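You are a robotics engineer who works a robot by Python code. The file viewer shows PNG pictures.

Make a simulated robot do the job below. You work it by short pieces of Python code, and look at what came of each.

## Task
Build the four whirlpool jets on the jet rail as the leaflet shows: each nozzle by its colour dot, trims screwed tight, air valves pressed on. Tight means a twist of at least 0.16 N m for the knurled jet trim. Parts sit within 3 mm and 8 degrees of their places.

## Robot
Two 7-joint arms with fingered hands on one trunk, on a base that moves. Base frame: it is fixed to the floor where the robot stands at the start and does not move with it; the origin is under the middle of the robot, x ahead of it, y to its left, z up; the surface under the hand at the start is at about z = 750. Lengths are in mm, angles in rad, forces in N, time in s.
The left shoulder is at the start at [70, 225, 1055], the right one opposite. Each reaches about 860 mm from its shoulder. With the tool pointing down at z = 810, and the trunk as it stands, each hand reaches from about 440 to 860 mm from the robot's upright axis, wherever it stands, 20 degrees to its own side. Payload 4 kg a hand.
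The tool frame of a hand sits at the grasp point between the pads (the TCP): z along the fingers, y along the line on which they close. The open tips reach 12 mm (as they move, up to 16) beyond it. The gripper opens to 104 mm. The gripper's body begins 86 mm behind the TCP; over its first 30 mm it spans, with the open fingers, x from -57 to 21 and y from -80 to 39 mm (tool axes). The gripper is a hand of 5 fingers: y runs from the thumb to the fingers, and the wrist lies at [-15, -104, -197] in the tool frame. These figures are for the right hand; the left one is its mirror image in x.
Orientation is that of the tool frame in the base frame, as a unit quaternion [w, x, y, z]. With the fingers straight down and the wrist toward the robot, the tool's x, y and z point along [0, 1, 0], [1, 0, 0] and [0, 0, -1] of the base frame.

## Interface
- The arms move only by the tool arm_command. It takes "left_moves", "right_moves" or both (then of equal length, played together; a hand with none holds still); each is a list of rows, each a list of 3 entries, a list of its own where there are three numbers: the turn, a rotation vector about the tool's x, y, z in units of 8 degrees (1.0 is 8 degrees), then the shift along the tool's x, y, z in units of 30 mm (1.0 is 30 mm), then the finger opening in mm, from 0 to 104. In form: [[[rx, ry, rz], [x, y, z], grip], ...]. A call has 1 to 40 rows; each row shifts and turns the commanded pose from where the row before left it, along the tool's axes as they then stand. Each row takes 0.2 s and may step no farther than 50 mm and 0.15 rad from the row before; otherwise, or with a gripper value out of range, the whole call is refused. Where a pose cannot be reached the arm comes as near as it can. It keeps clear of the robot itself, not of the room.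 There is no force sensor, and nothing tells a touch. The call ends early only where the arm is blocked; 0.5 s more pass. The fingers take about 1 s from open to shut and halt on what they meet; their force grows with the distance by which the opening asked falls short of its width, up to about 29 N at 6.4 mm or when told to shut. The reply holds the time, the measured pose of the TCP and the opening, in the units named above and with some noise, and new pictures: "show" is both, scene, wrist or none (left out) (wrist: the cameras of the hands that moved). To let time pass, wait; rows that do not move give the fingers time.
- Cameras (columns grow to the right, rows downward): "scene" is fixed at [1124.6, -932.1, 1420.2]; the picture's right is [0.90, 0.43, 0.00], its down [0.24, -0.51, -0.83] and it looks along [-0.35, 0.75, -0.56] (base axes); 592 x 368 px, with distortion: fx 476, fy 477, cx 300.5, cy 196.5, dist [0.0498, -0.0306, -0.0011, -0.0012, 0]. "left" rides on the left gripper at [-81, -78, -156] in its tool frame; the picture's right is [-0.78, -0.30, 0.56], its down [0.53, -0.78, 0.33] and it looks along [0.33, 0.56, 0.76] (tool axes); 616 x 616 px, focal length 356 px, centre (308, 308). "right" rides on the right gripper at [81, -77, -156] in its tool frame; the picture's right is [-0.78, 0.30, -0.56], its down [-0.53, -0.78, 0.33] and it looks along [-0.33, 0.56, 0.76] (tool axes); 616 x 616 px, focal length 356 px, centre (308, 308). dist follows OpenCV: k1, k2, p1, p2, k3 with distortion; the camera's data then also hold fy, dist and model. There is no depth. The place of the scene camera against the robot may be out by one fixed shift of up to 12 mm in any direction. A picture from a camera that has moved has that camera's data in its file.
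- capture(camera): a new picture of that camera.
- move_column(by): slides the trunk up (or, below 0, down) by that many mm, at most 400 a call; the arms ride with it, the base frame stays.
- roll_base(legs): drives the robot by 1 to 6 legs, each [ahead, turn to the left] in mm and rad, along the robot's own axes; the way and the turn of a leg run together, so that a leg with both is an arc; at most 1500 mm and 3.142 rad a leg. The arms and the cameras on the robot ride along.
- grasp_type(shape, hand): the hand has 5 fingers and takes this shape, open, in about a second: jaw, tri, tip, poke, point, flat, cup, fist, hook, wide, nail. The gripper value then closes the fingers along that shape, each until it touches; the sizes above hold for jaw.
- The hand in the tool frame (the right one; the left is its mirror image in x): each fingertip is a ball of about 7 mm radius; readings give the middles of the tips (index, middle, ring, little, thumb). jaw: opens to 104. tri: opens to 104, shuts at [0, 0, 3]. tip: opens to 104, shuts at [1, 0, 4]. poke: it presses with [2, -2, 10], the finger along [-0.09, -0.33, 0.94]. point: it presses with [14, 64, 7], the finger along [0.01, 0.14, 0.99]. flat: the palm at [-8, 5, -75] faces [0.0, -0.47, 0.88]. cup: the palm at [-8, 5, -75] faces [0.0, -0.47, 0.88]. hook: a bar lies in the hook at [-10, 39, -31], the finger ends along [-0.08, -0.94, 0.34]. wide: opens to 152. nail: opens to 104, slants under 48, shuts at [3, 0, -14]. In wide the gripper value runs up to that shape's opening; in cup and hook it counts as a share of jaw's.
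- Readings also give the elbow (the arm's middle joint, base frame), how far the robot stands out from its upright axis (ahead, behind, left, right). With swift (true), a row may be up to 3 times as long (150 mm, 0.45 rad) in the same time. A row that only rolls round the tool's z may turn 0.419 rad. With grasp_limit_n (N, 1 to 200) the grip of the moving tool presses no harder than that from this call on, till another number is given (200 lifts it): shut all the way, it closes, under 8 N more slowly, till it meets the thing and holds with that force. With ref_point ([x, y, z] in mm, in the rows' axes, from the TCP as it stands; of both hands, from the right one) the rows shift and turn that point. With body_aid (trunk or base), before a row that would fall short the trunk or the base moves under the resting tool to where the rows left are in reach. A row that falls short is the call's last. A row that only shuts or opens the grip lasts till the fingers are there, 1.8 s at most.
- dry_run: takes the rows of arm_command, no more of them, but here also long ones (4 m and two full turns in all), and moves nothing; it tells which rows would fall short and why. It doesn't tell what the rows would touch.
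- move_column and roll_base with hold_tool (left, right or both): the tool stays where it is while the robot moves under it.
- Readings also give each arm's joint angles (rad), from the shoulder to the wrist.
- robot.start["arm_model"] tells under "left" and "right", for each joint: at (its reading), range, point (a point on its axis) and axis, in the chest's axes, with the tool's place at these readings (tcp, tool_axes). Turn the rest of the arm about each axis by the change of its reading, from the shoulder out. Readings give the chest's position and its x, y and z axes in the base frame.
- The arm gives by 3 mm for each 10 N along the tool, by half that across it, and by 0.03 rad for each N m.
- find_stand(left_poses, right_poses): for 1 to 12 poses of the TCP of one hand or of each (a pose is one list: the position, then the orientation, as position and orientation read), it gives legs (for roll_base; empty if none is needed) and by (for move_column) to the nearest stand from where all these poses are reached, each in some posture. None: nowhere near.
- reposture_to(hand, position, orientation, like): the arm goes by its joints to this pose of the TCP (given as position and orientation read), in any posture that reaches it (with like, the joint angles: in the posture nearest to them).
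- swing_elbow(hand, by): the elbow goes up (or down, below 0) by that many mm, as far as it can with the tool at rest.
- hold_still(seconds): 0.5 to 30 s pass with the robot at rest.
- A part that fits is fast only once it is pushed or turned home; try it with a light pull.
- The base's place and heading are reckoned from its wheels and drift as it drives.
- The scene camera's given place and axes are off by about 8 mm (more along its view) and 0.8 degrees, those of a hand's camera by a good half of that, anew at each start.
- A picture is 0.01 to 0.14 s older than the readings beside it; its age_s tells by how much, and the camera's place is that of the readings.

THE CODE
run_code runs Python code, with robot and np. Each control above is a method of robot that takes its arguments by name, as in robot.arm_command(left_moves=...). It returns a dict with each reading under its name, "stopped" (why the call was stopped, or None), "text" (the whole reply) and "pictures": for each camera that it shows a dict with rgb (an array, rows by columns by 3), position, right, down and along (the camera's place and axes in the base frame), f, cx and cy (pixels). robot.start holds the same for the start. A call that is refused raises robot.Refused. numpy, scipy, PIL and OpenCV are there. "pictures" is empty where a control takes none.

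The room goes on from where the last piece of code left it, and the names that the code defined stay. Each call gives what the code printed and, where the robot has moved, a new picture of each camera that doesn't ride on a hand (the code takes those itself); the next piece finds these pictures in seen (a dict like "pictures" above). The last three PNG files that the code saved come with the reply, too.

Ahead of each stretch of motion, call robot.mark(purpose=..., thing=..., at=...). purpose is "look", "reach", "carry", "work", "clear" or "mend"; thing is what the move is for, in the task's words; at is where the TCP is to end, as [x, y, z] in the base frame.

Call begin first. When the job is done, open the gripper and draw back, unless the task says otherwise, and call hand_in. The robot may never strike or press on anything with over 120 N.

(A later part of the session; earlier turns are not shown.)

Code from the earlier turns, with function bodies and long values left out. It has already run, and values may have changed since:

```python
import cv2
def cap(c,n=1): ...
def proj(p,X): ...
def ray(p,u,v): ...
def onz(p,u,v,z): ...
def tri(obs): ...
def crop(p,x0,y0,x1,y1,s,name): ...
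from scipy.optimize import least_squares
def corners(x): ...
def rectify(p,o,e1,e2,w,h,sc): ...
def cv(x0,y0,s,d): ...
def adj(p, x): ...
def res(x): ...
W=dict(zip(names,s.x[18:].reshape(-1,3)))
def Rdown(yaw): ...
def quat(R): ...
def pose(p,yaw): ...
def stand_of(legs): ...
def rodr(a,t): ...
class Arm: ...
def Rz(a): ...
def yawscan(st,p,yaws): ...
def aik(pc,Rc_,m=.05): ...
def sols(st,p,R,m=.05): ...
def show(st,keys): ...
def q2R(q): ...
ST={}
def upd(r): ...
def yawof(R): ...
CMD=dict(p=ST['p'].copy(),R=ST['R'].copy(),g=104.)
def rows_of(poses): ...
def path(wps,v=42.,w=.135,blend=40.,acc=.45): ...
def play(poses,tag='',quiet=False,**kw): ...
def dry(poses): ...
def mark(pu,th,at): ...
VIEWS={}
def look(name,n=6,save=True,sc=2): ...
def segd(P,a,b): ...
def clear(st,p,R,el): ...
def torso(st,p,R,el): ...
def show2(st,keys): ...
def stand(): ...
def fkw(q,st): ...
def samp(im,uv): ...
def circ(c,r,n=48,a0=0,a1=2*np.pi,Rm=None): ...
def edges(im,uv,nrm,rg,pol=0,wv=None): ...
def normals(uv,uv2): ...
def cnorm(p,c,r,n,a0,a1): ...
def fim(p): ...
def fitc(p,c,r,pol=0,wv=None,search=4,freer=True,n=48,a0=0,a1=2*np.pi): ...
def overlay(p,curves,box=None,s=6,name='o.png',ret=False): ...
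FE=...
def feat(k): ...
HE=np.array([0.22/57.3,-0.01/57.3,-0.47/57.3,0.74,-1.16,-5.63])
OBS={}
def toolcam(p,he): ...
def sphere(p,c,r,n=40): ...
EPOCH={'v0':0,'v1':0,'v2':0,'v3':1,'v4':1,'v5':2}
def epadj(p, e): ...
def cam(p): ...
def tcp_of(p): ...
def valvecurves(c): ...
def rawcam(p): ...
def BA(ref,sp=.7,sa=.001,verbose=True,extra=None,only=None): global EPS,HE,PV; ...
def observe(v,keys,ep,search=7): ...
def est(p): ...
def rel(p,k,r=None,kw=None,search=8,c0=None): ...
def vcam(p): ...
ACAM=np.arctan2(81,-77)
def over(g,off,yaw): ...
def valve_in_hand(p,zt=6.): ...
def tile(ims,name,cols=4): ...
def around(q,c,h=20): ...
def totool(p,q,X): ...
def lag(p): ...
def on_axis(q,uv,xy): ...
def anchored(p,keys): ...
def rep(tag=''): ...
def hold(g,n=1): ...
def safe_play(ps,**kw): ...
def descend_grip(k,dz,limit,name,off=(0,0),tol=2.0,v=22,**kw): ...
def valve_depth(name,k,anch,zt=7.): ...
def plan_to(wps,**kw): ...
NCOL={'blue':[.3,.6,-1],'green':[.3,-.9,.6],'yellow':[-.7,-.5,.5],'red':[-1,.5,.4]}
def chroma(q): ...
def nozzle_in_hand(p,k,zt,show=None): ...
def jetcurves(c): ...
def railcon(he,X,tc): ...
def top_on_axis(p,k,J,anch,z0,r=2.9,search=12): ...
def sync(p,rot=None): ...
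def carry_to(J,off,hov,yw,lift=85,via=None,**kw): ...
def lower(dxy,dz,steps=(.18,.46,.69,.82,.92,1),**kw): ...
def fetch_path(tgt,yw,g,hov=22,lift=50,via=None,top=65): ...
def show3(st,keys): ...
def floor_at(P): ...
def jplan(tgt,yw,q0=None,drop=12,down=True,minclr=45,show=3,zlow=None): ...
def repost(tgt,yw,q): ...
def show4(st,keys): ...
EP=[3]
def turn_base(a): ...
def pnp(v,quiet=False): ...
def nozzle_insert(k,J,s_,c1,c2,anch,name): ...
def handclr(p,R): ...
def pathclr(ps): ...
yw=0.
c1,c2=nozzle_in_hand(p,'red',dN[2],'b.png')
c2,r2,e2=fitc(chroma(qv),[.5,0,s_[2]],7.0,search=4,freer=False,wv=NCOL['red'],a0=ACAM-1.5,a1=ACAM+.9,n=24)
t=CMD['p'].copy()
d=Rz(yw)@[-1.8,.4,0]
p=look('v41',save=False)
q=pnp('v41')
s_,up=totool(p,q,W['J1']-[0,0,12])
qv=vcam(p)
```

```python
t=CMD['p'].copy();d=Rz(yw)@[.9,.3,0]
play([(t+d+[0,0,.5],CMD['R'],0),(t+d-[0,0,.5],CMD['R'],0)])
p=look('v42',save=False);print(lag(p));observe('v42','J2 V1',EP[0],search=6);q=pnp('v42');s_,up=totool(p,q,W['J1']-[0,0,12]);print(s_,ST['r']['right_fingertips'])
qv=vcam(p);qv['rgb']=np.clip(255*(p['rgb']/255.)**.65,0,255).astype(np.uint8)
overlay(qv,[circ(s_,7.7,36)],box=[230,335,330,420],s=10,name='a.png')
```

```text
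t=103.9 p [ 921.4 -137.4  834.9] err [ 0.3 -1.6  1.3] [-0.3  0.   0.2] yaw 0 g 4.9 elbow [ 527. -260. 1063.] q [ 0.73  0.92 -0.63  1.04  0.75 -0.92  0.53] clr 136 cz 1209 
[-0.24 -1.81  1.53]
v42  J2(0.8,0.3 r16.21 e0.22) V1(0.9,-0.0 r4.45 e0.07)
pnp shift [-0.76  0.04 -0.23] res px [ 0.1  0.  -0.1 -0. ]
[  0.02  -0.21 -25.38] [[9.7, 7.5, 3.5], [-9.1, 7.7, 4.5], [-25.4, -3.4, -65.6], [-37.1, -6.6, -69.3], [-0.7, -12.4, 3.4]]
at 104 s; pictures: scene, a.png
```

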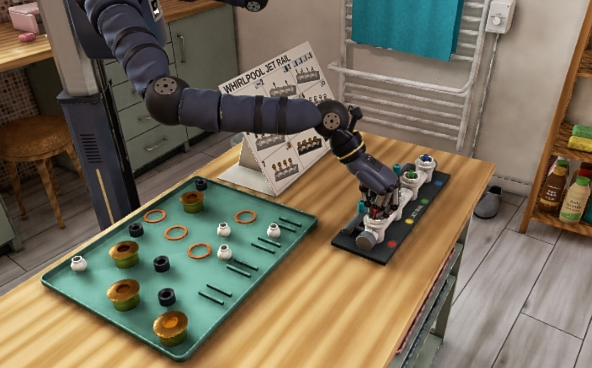

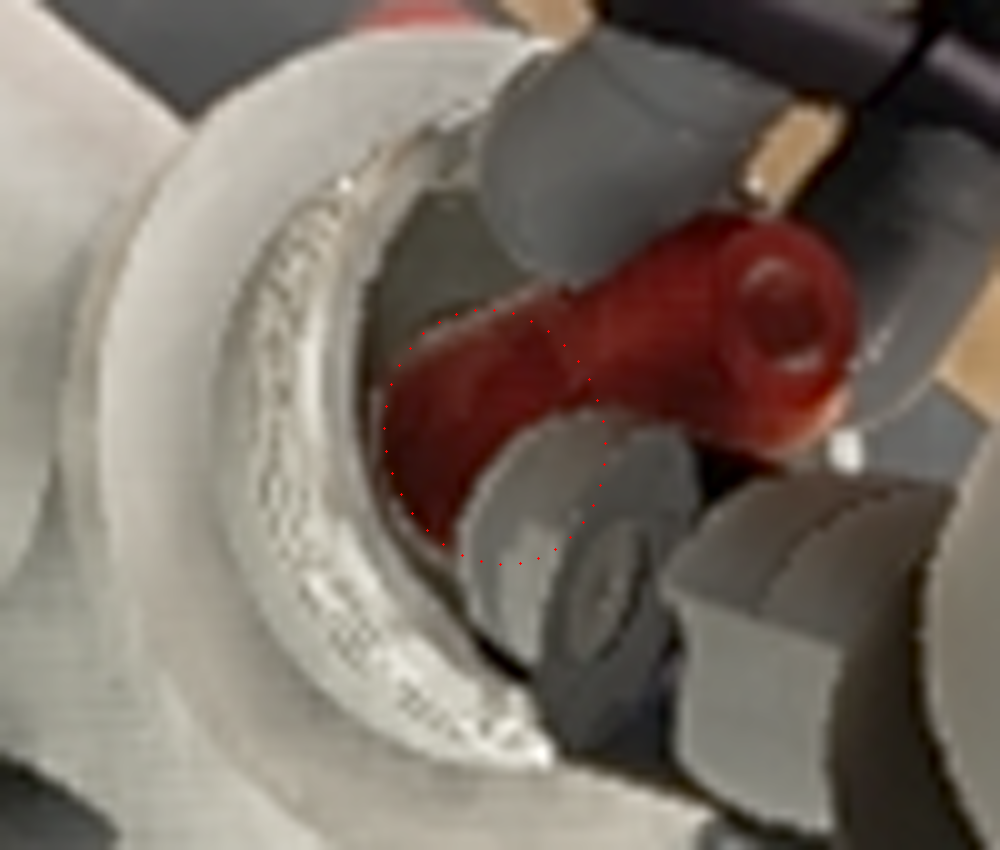

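```python
mark('clear','red nozzle',CMD['p']+[0,0,40]);play(hold(26))
p2=look('v43',save=False);top_on_axis(p2,'red','J1',['V1','J2'],W['J1'][2]+10);print(lag(p2))
crop(p2,215,320,345,420,6,'a.png')
def seatcurves(c,h=18.5,R=15): c=np.array(c);return [circ(c,R,48),circ(c-[0,0,h],R,48),circ(c-[0,0,4],7.7,30)]
ims=[]
for v,k in [('v17','s3'),('v33','s2'),('v37','s1'),('v1','s4'),('v33','s4'),('v10','s4')]:
    q=cam(VIEWS[v]);q['rgb']=np.clip(255*(q['rgb']/255.)**.65,0,255).astype(np.uint8)
    ims.append(overlay(q,seatcurves(W[k]),box=around(q,W[k]-[0,0,8],42),s=7,ret=True))
tile(ims,'b.png',3)
```

```text
t=105.4 p [ 920.4 -136.8  834.2] err [-0.7 -1.   0.6] [-0.3  0.   0.2] yaw 0 g 29.2 elbow [ 526. -262. 1059.] q [ 0.72  0.92 -0.63  1.04  0.75 -0.92  0.53] clr 136 cz 1209 
red top over rim 10.0 side [-0.07 -0.07] r 2.68 e 0.22 anchor [-0.1  -0.16  0.  ]
[-0.84 -1.42  0.32]
at 105 s; pictures: scene, a.png, b.png
```

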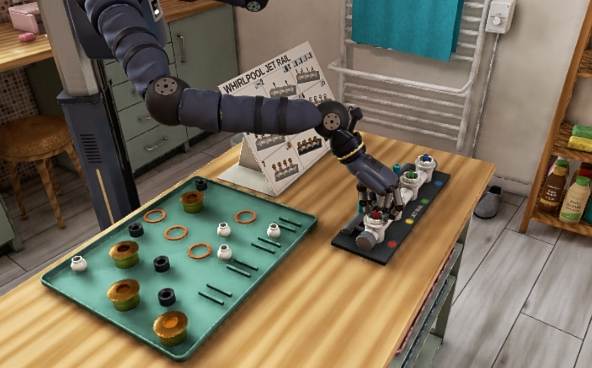

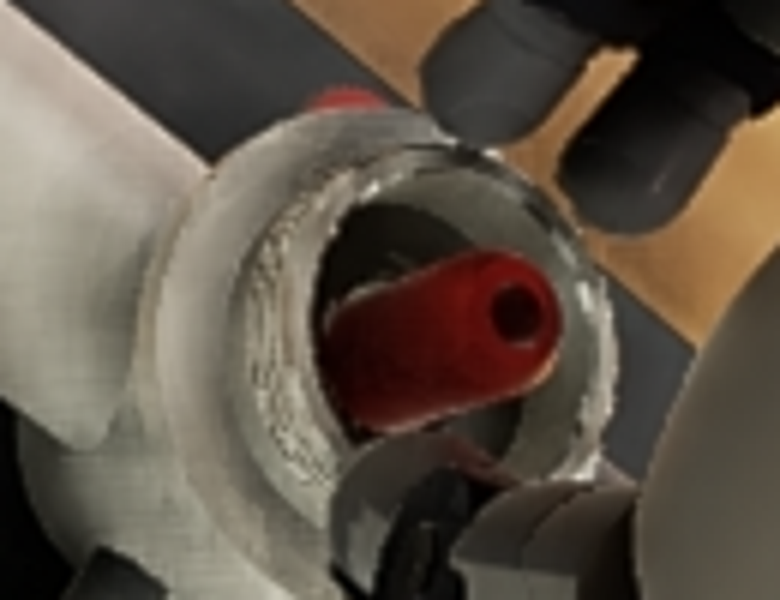

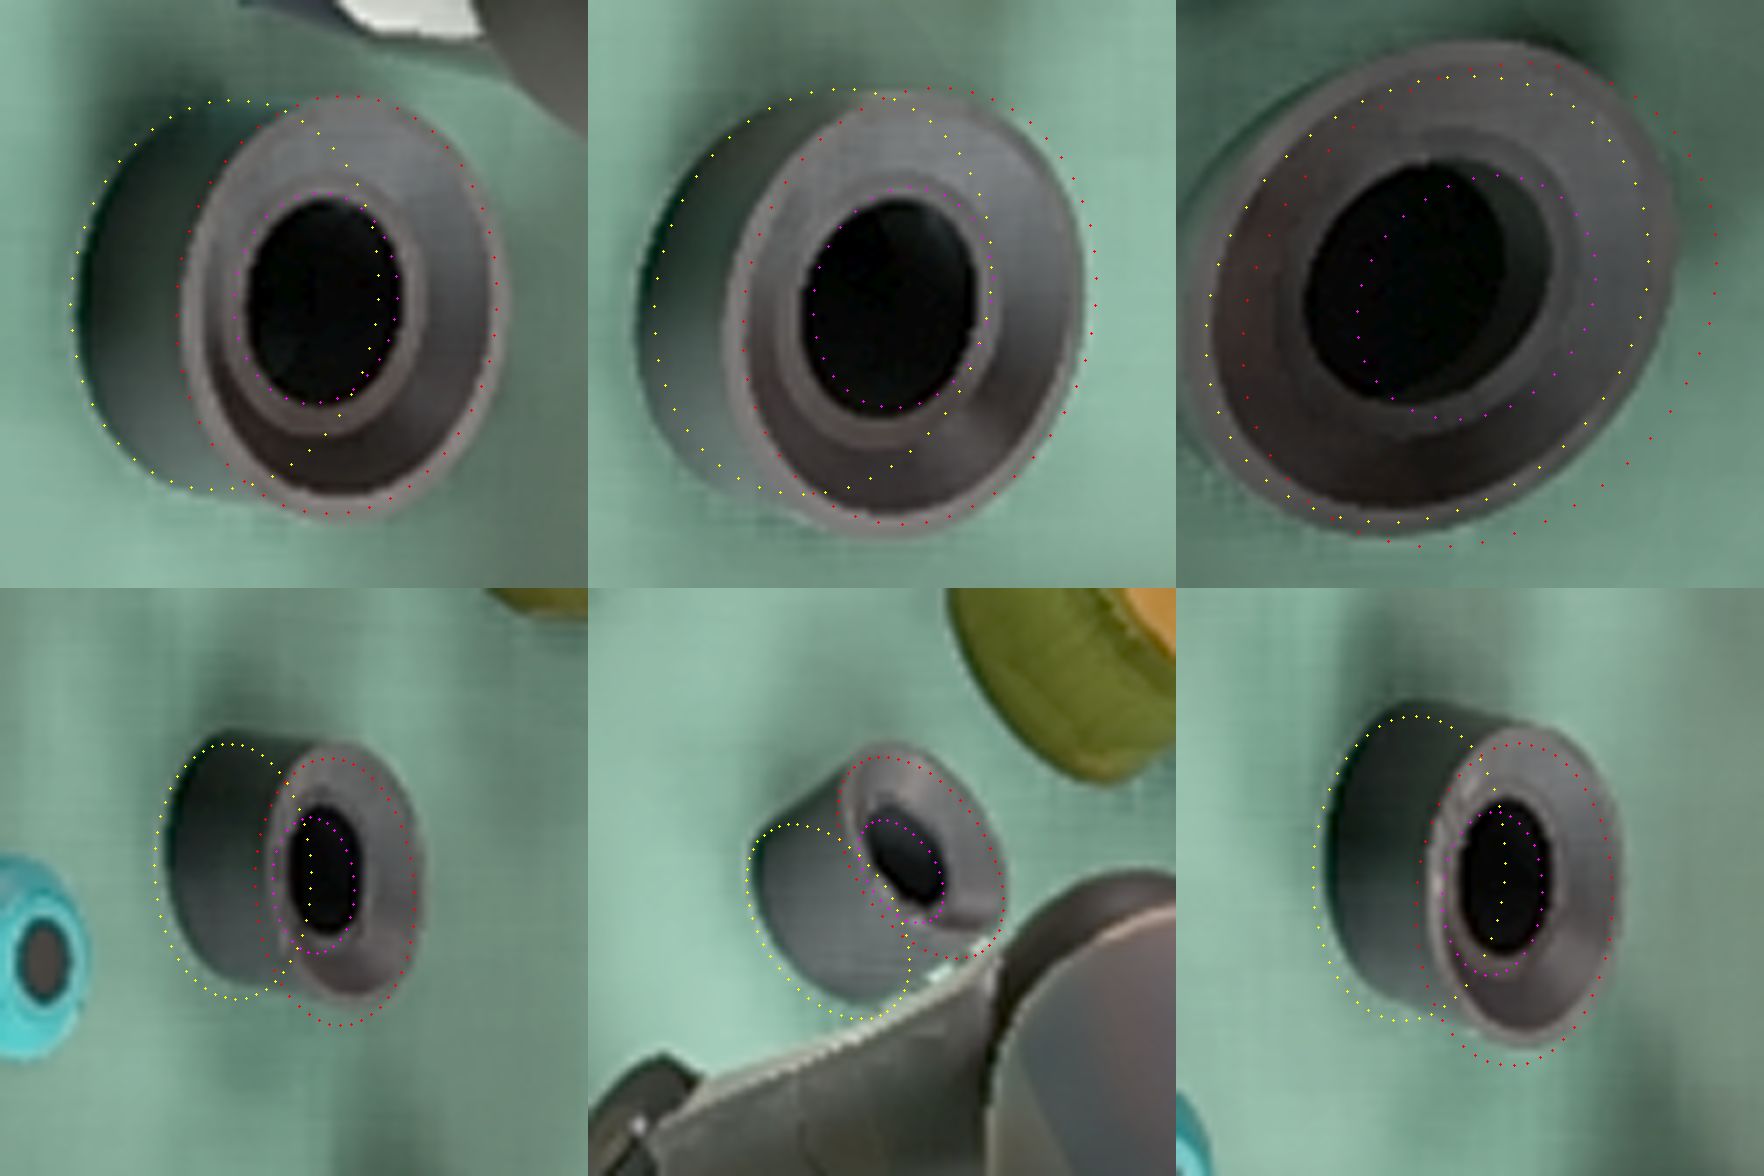

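```python
FE['s']=(7.6,dict(pol=1))
for k in ['s1','s2','s3','s4']: W[k][2]=769.
for v,ks,ep in [('v0','s2 s3 s4',0),('v1','s4',0),('v2','s3 s4',0),('v4','s4',1),('v17','s3',3),('v33','s2 s4',4),('v37','s1 r3',4),('v10','s4',2),('v34a','yellow s2 r3 r2',4),('v38a','red s1',4)]: observe(v,ks,ep,search=9)
for v in ['v40a','v41','v42']: OBS.pop(v,None)
observe('v37','red',4)
BA(4,extra=railcon,verbose=False);print({k:W[k].round(1) for k in 'J1 J2 J3 J4 V1 V2 s1 s2 s3 s4 r1 r2 r3 r4 b1 b4 t1 t2 red'.split()})
```

```text
v0  s2(-0.4,1.1 r7.61 e0.08) s3(1.2,-0.2 r7.45 e0.09) s4(2.7,-2.0 r7.50 e0.13)
v1  s4(1.9,-1.2 r7.59 e0.09)
v2  s3(1.4,1.6 r7.51 e0.06) s4(2.8,-0.1 r7.62 e0.10)
v4  s4(1.7,-0.9 r7.68 e0.18)
v17  s3(-0.4,-0.1 r7.62 e0.06)
v33  s2(-0.4,1.7 r7.66 e0.06) s4(2.0,-0.6 r7.70 e0.14)
v37  s1(-1.5,3.3 r7.76 e0.08) r3(-0.4,1.0 r26.59 e0.18)
v10  s4(1.5,-1.3 r7.60 e0.06)
v34a  yellow(0.5,1.4 r2.88 e0.08) s2(-1.5,1.8 r7.69 e0.07) r3(0.5,1.7 r25.63 e0.21) r2(0.2,1.5 r25.77 e0.31)
v38a  red(0.6,-0.2 r2.89 e0.07) s1(-0.3,3.1 r7.71 e0.06)
v37  red(-0.0,-0.0 r2.85 e0.08)
cost 43.1 HE [ 0.19  0.15 -0.3   2.35  2.61 -8.11] sd [0.06 0.06 0.05 0.78 0.68 1.29] 
epochs [-1.   -0.2   0.04  0.13 -0.66 -0.02 -0.05 -0.6  -0.08  0.72  0.99  0.02] tip res [ 0.8 -0.   1.   0.7  1.1  1.4  0.7 -0.4  0.2  0.   1.   0.9  1.8  1.5]
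{'J1': array([ 920.7, -137.9,  821. ]), 'J2': array([934.6, -42.8, 820.8]), 'J3': array([948.5,  52.4, 820.8]), 'J4': array([962.4, 147.5, 820.9]), 'V1': array([872.3, -82.3, 810. ]), 'V2': array([900. , 108.1, 810.1]), 's1': array([ 448.4, -110.5,  768.4]), 's2': array([ 424.5, -329.6,  768.4]), 's3': array([ 549.9, -397.8,  768.4]), 's4': array([ 618.2, -468.6,  768.4]), 'r1': array([ 617.7, -177. ,  755.5]), 'r2': array([ 589.5, -323.9,  755.5]), 'r3': array([ 504.5, -293.3,  755.5]), 'r4': array([ 419.8, -261.1,  755.5]), 'b1': array([ 711.6, -212.3,  780.4]), 'b4': array([ 399.3, -468.5,  780.4]), 't1': array([ 482.1, -194.5,  788.4]), 't2': array([ 468.5, -410.5,  788.4]), 'red': array([ 531. , -126.1,  786.4])}
at 105 s; pictures: none, as the robot has not moved
```

```python
def camfit(v):
    p=VIEWS[v];q=adj(rawcam(p),HE+PV[v])
    if EPOCH[v] in EPS:q=epadj(q,EPS[EPOCH[v]])
    q['rgb']=p['rgb'];q['fim']=fim(p);return q
def fit_zr(items,z,r,arc,wv=None,pol=0,chrom=False,fixr=False):
    """items: (view, key); arc: angles relative to the direction toward the camera"""
    for rg in (2,1.5,1.25):
        D=[]
        for v,k in items:
            q=camfit(v);q=chroma(q) if chrom else q;c=np.r_[W[k][:2],z];a=np.arctan2(*(q['position']-c)[1::-1]);uv,nr=cnorm(q,c,r,24,a+arc[0],a+arc[1]);d,g=edges(q['fim'],uv,nr,rg,pol,wv)
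            D.append((q,k,a,uv+d[:,None]*nr,nr))
        f=lambda x:np.concatenate([((proj(q,circ(np.r_[W[k][:2],x[0]],r if fixr else x[1],24,a+arc[0],a+arc[1]))-E)*nr).sum(1) for q,k,a,E,nr in D])
        s=least_squares(f,[z,r],loss='cauchy',f_scale=.3);z=s.x[0];r=r if fixr else s.x[1]
    return round(z,2),round(r,2),round(np.median(np.abs(s.fun)),2)
it=[('v17','s3'),('v33','s2'),('v10','s4'),('v1','s4'),('v34a','s2')]
G_=[-.8,.9,0]
print('seat top far',fit_zr(it,772,15.2,(1.7,2*np.pi-1.7),wv=G_,chrom=True),'bottom',fit_zr(it,753.5,15.2,(-1.2,1.2),pol=1))
ims=[]
for v,k in [('v6','b1'),('v7','b1'),('v24','b2'),('v33','b4'),('v7','r1'),('v17','r2')]:
    q=camfit(v);c=W[k];cs=[circ(c,7.3,36),circ(c,9.3,36),sphere(q,c-[0,0,16],15)] if k[0]=='b' else [circ(c,25.4,60),circ(c,19.4,60),circ(c-[0,0,2.5],25.4,60),circ(c-[0,0,2.5],19.4,60)]
    ims.append(overlay(q,cs,box=around(q,c-[0,0,12*(k[0]=='b')],36 if k[0]=='b' else 60),s=8 if k[0]=='b' else 5,ret=True))
tile(ims,'a.png',3)
ims=[]
for v,k in [('v37','t1'),('v33','t4'),('v10','t4')]:
    q=camfit(v);c=W[k];ims.append(overlay(q,[circ(c,12.4,36),circ(c-[0,0,7],31,60),circ(c-[0,0,35],24,60)],box=around(q,c-[0,0,12],75 if k=='t1' else 50),s=4 if k=='t1' else 6,ret=True))
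tile(ims,'b.png',3)
```

```text
seat top far (np.float64(771.84), np.float64(15.12), np.float64(0.26)) bottom (np.float64(753.8), np.float64(15.34), np.float64(0.11))
at 105 s; pictures: a.png, b.png
```

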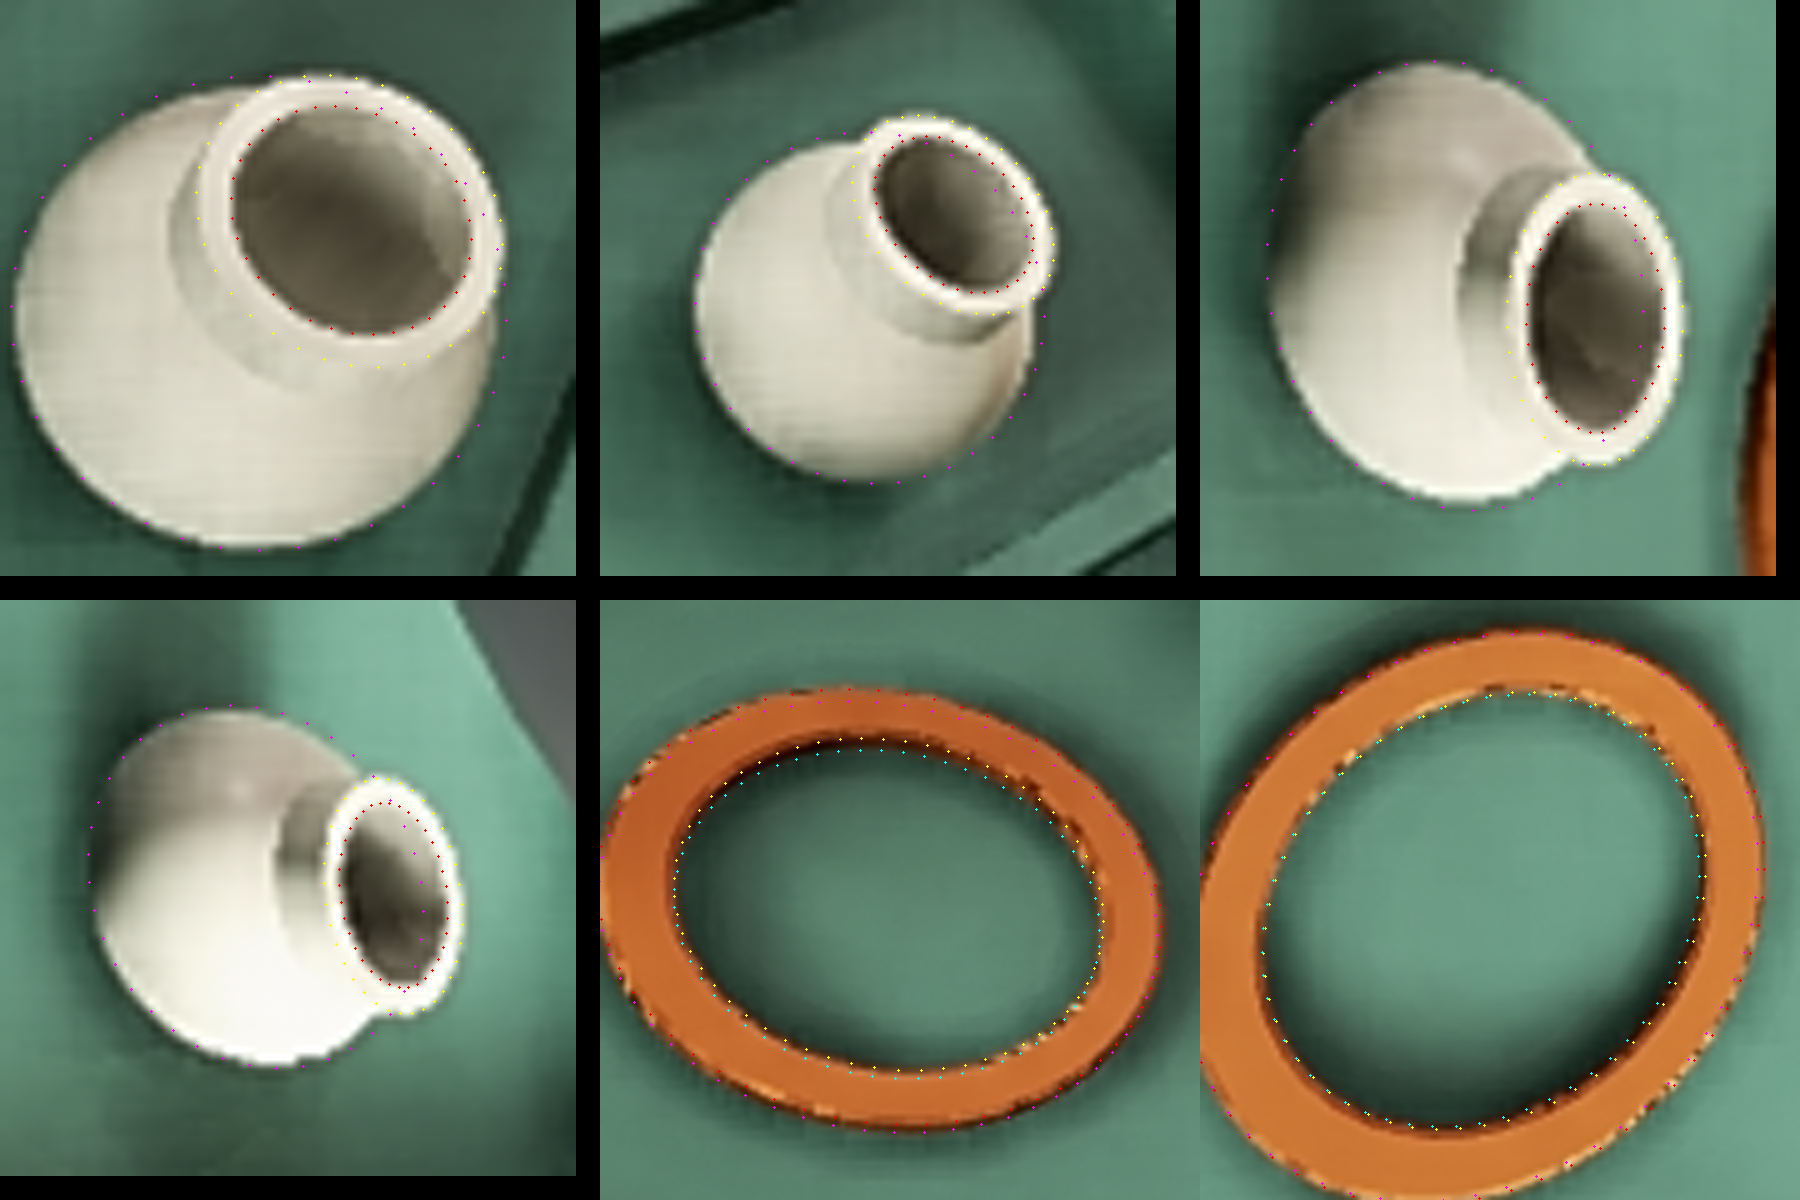

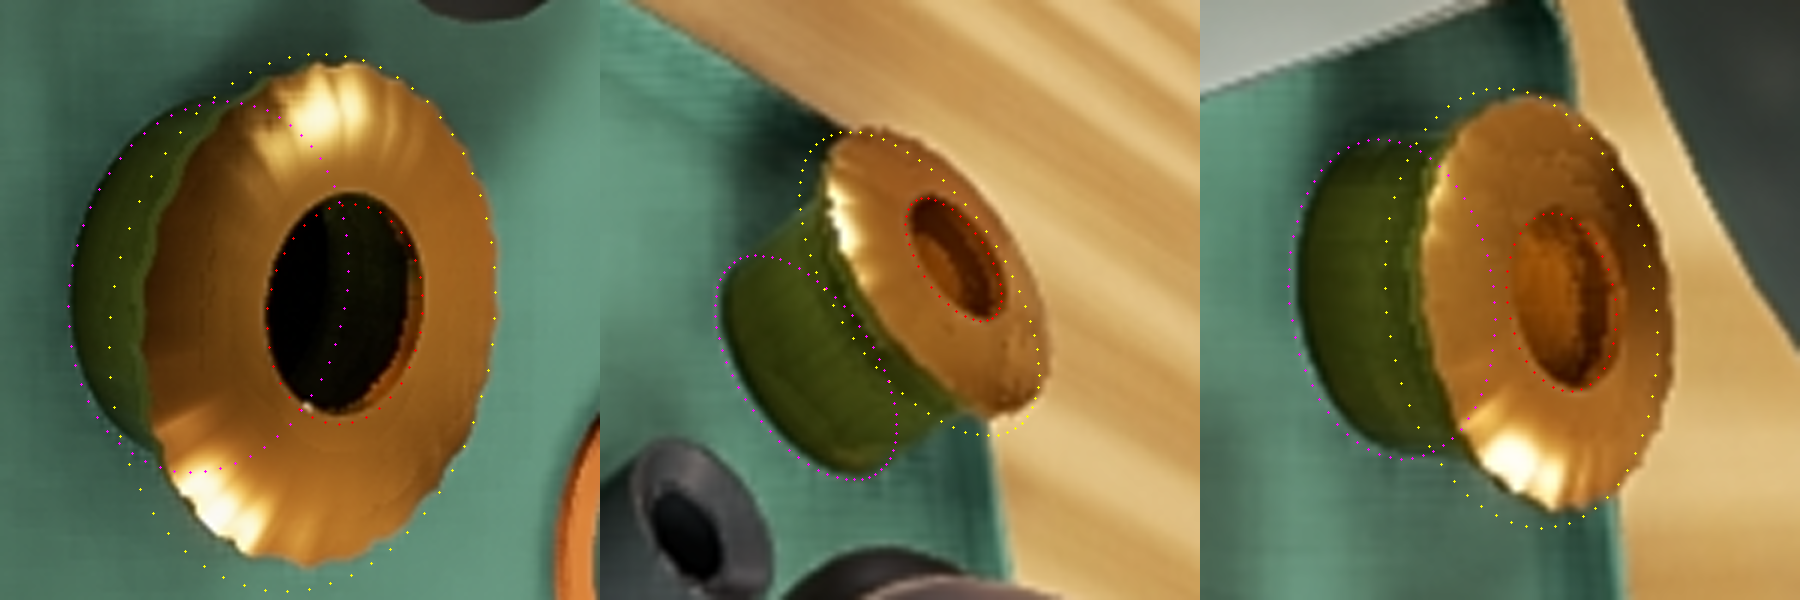

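```python
ims=[]
for v in ['v37','v38a']:
    q=camfit(v)
    for z in (765,):
        im=rectify(q,np.array([500.,-60,z]),np.array([0,-1.,0]),np.array([-1.,0,0]),110,110,7)
        im=np.clip(255*(im/255.)**.7,0,255).astype(np.uint8)
        for g in range(0,110,10): cv2.line(im,(g*7,0),(g*7,8),(255,0,0),1);cv2.line(im,(0,g*7),(8,g*7),(255,0,0),1)
        c=W['s1'];cv2.circle(im,(int((-60-c[1])*7),int((500-c[0])*7)),int(15.2*7),(255,255,0),1);ims.append(im)
tile(ims,'a.png',2)
# rim height from two views of the far corner
crop(VIEWS['v6'],0,90,140,200,7,'b.png')
print(tri([(camfit('v6'),56,116),(camfit('v1'),72,231),(camfit('v24'),236,256)]))
```

```text
(array([ 775.32, -122.62,  764.14]), [array([ 3.6, -0.5]), array([-1.7, -0.5]), array([-0.6,  1.2])])
at 105 s; pictures: a.png, b.png
```

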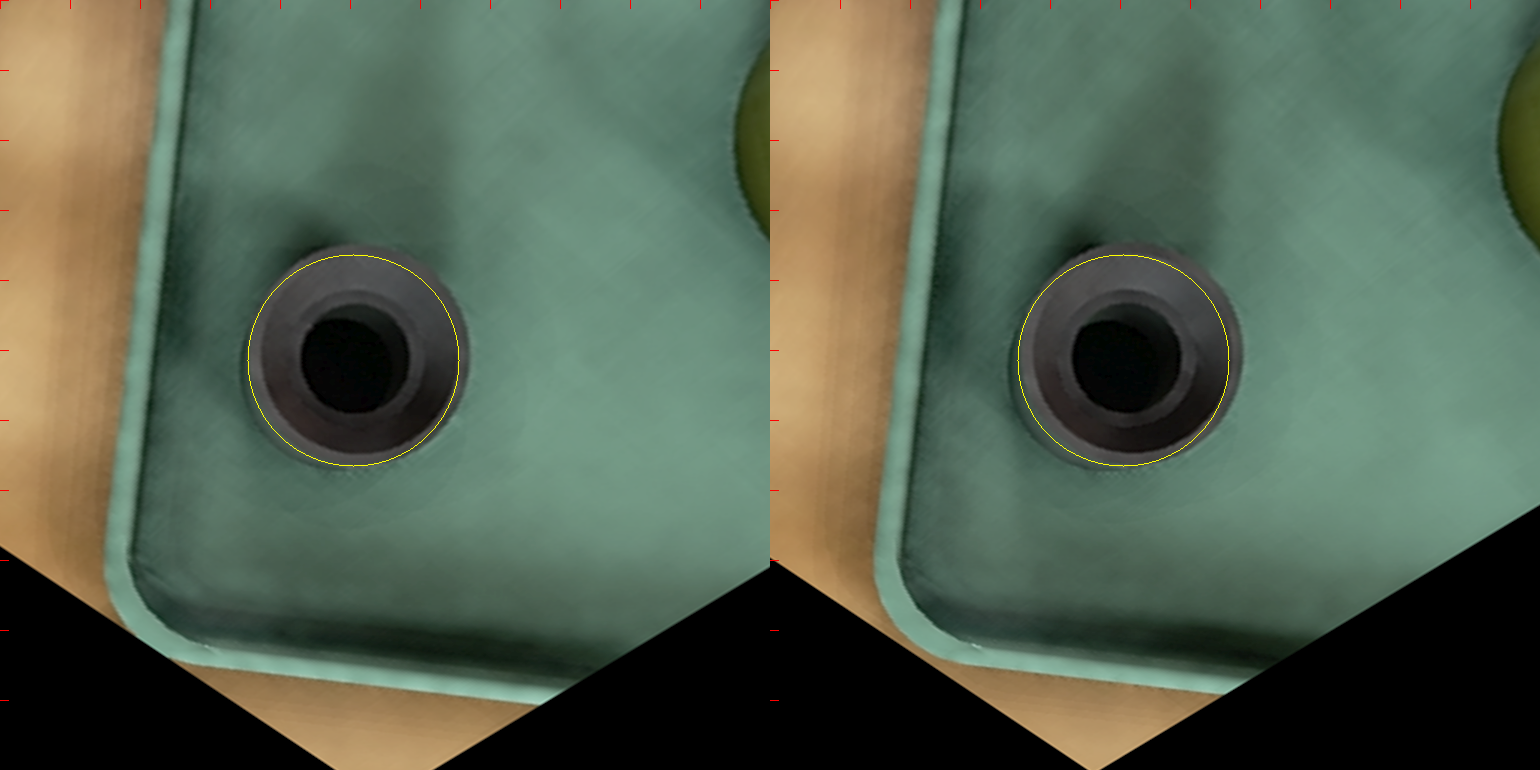

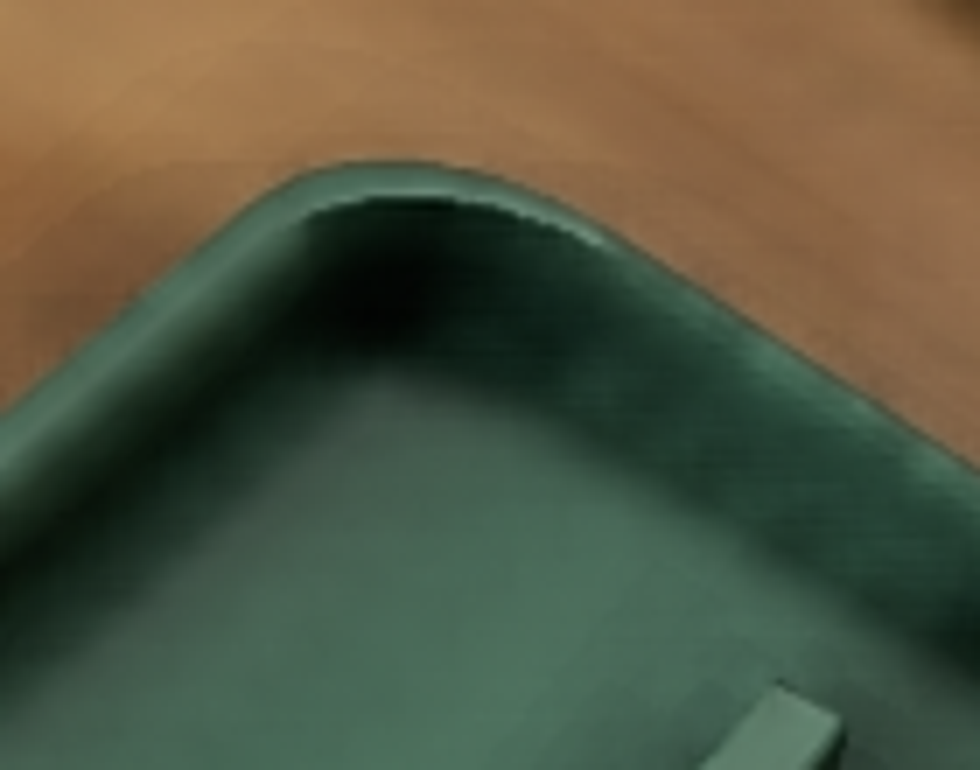

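```python
def column(by):
    r=upd(robot.move_column(by=by));p=look('col',n=1,save=False);t,R=est(p);CMD['p']=t;rep()
mark('reach','black seat',W['s1']+[0,0,2])
column(45)
y_=.2;s=W['s1']
ps=plan_to([([720,-230,872],.1,40),([520,-215,835],y_,42),(s+[0,-12,48],y_,42),(s+[0,0,26],y_,42)],blend=35);print(pathclr(ps));assert pathclr(ps)>25
play(ps)
p=look('v44');print(lag(p),rel(p,'s1'))
```

```text
t=106.5 p [ 920.5 -136.4  878.6] err [-0.2  0.5  0.6] [-0.3  0.   0.2] yaw 0 g 28.2 elbow [ 528. -259. 1106.] q [ 0.73  0.92 -0.65  1.04  0.76 -0.92  0.54] clr 159 cz 1253 
70.4785401945383
 t=110.0 p [ 447.8 -111.1  794.9] err [-0.6 -0.6  0.5] [-0.1 -0.1  0.1] yaw 12 g 42.2 elbow [ 435. -384. 1174.] q [ 0.09  1.37 -1.47  2.38 -0.46 -1.24  2.04] clr 79 cz 1254 
[-0.93 -0.48  1.08] (array([ 447.95, -109.98,  768.39]), array([ 448.88, -109.49,  767.31]), np.float64(7.735475819214367), np.float64(0.1052162932415692))
at 110 s; pictures: scene, w.png
```

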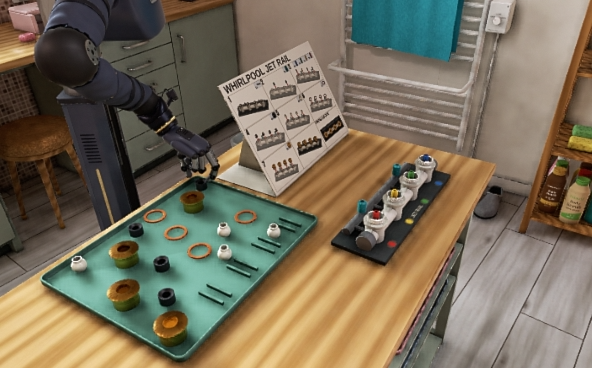

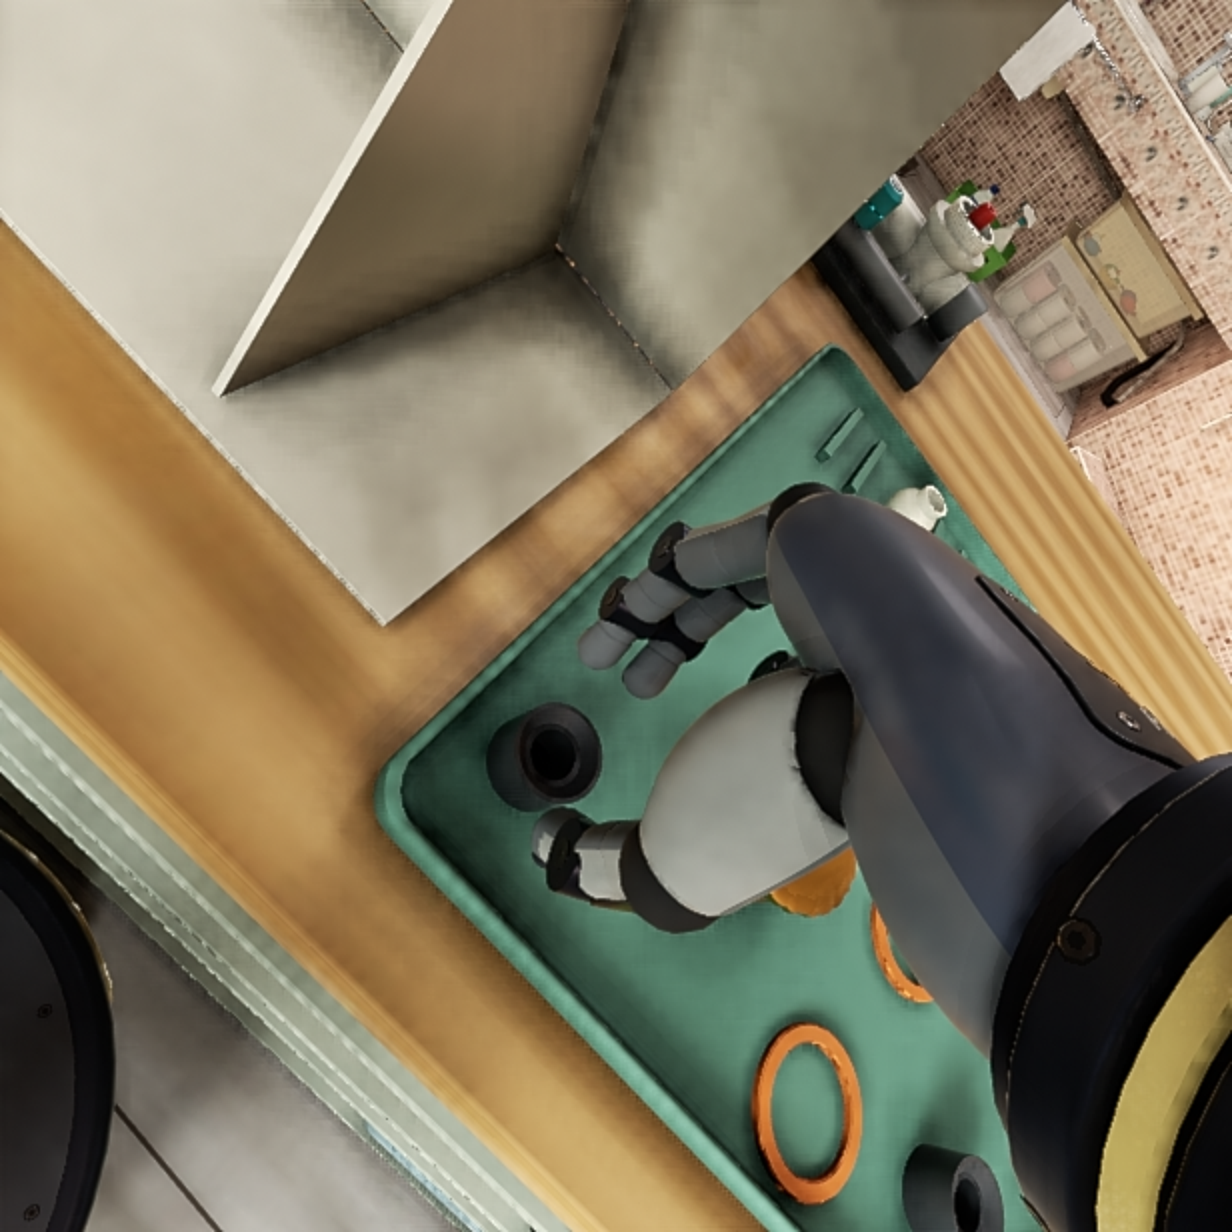

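```python
dS=descend_grip('s1',2,12,'v45',off=(1,0))
def seat_in_hand(p,zh,show=None,wvb=None):
    q=vcam(p);c,r,e=fitc(q,[1,0,zh],7.65,search=8,pol=1)
    c2,r2,e2=fitc(q,c-[0,0,14.8],15.3,search=0,freer=False,pol=1,a0=ACAM-1.3,a1=ACAM+.6,n=24);print('hole',c,'r %.2f e %.2f'%(r,e),'bottom',c2,'e %.2f'%e2)
    if show:
        q['rgb']=np.clip(255*(p['rgb']/255.)**.65,0,255).astype(np.uint8);overlay(q,[circ(c,7.6,24),circ(c2,15.3,48),circ(c+[0,0,3.4],15.2,48)],box=[230,315,350,425],s=8,name=show)
    return c,c2
seat_in_hand(VIEWS['v45a'],dS[2]);c1,c2=seat_in_hand(VIEWS['v45b'],dS[2],'b.png')
```

```text
part in tool frame [ 0.67  0.42 -1.87] r 7.78 e 0.09 lag [ 0.02 -2.24  0.96]
 t=112.2 p [ 448.5 -111.   770.5] err [ 0.6 -1.3  1.2] [-0.1 -0.1  0.1] yaw 12 g 25.2 elbow [ 434. -385. 1155.] q [ 0.08  1.32 -1.47  2.3  -0.48 -1.21  2.05] clr 89 cz 1254 
[[8.3, 17.8, 3.8], [-9.4, 16.5, 2.9], [-25.5, -6.6, -57.2], [-35.4, -8.4, -63.6], [0.0, -22.1, 2.5]]
hole [ 0.67  0.38 -1.87] r 7.78 e 0.11 bottom [  0.55   0.48 -16.67] e 0.10
hole [ 0.32  0.42 -1.87] r 7.80 e 0.07 bottom [  0.1    0.36 -16.67] e 0.10
at 112 s; pictures: scene, a.png, b.png
```

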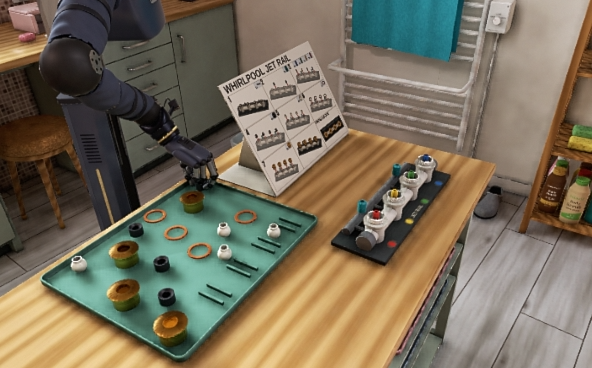

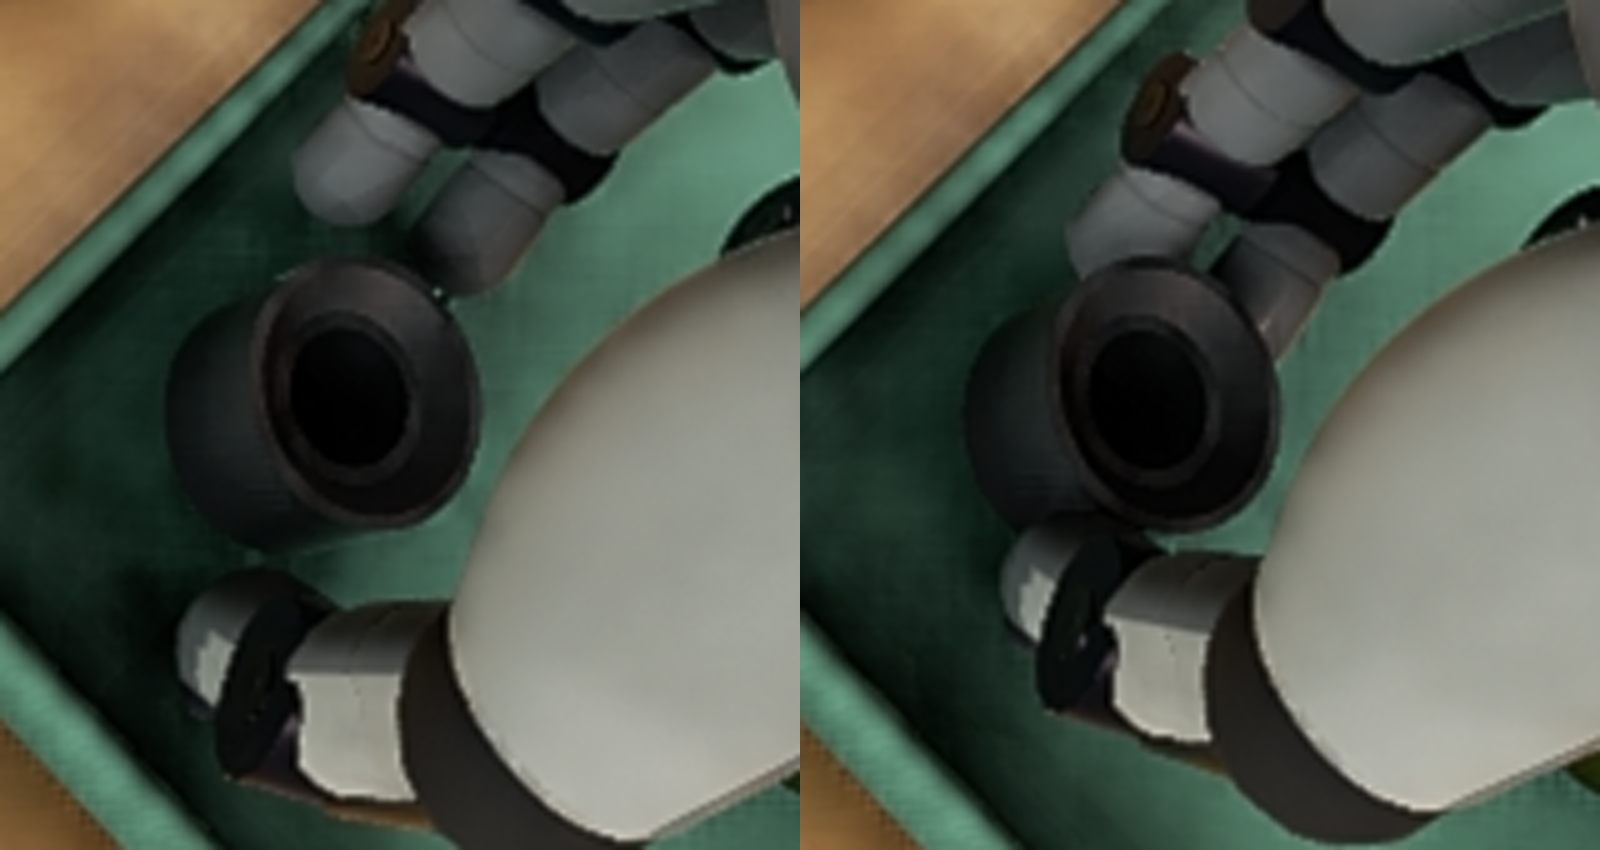

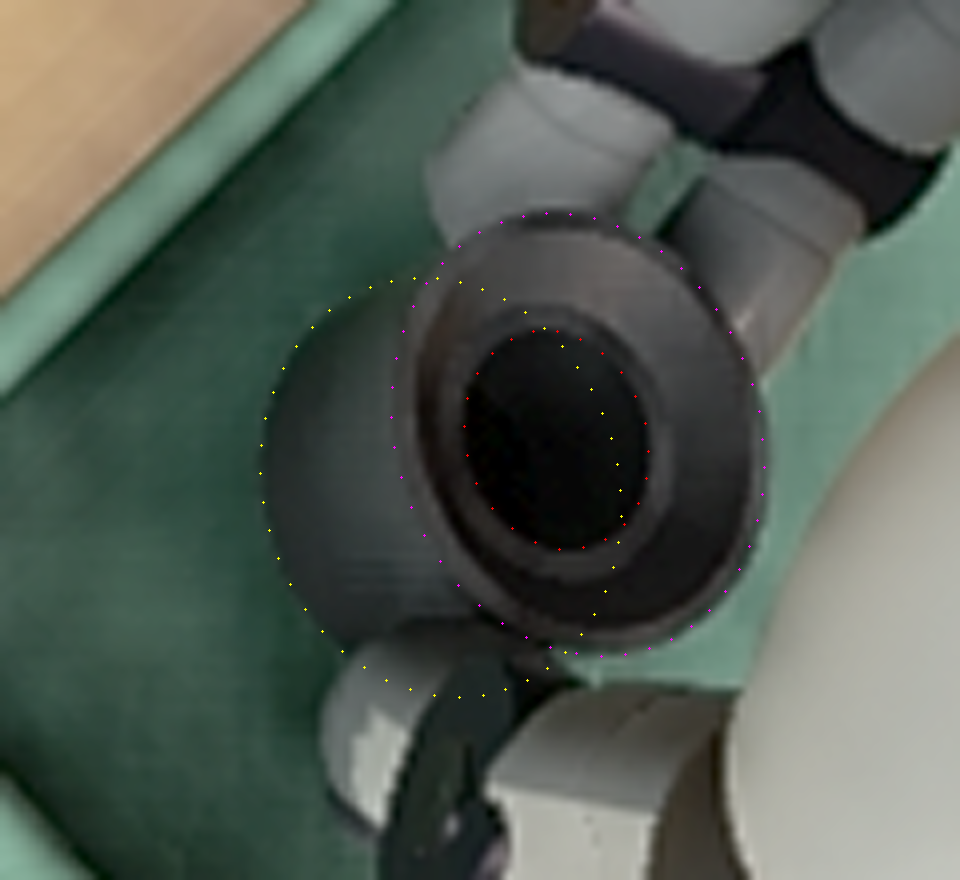

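```python
yw=0.;mark('carry','black seat',W['J1']+[0,0,11])
t=CMD['p'].copy();tg=over(W['J1'],c2,yw)
ps=plan_to([(t+[0,-6,52],y_,0),([520,-215,842],y_,0),([720,-220,872],.1,0),(tg+[-8,-2,38],yw,0),(tg+[0,0,16],yw,0)],blend=35);print(pathclr(ps));assert pathclr(ps)>22
play(ps)
p=look('v46');print(lag(p))
def railpose(v,keys,J,show='a.png',curves=None):
    p=VIEWS[v];observe(v,keys,EP[0],search=6);q=pnp(v);s_,up=totool(p,q,W[J]);print(J,'in tool',s_)
    if show:
        qv=vcam(p);qv['rgb']=np.clip(255*(p['rgb']/255.)**.7,0,255).astype(np.uint8)
        overlay(qv,[circ(s_,15.9,60),circ(s_-[0,0,12],26,90)]+(curves or []),box=[215,315,350,440],s=8,name=show)
    return s_
c1,c2=seat_in_hand(p,dS[2]);s_=railpose('v46','J2 V1','J1',curves=[circ(c1,7.6,24),circ(c2,15.3,48)])
```

```text
68.06814674251636
 t=115.9 p [ 920.6 -138.2  856.7] err [-0.   0.1  3.1] [-0.2  0.2  0. ] yaw 0 g 23.2 elbow [ 524. -252. 1095.] q [ 0.7   0.88 -0.6   0.99  0.72 -0.88  0.51] clr 150 cz 1254 
[-0.94  0.27  2.56]
hole [ 3.81 -0.95 -1.87] r 7.49 e 0.26 bottom [  1.26  -0.4  -16.67] e 0.21
v46  J2(-1.1,-0.4 r15.90 e0.25) V1(-0.8,-0.5 r4.44 e0.10)
pnp shift [0.78 0.62 0.42] res px [ 0.1 -0.1 -0.1  0.1]
J1 in tool [  0.6   -0.24 -35.66]
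at 116 s; pictures: scene, w.png, a.png
```

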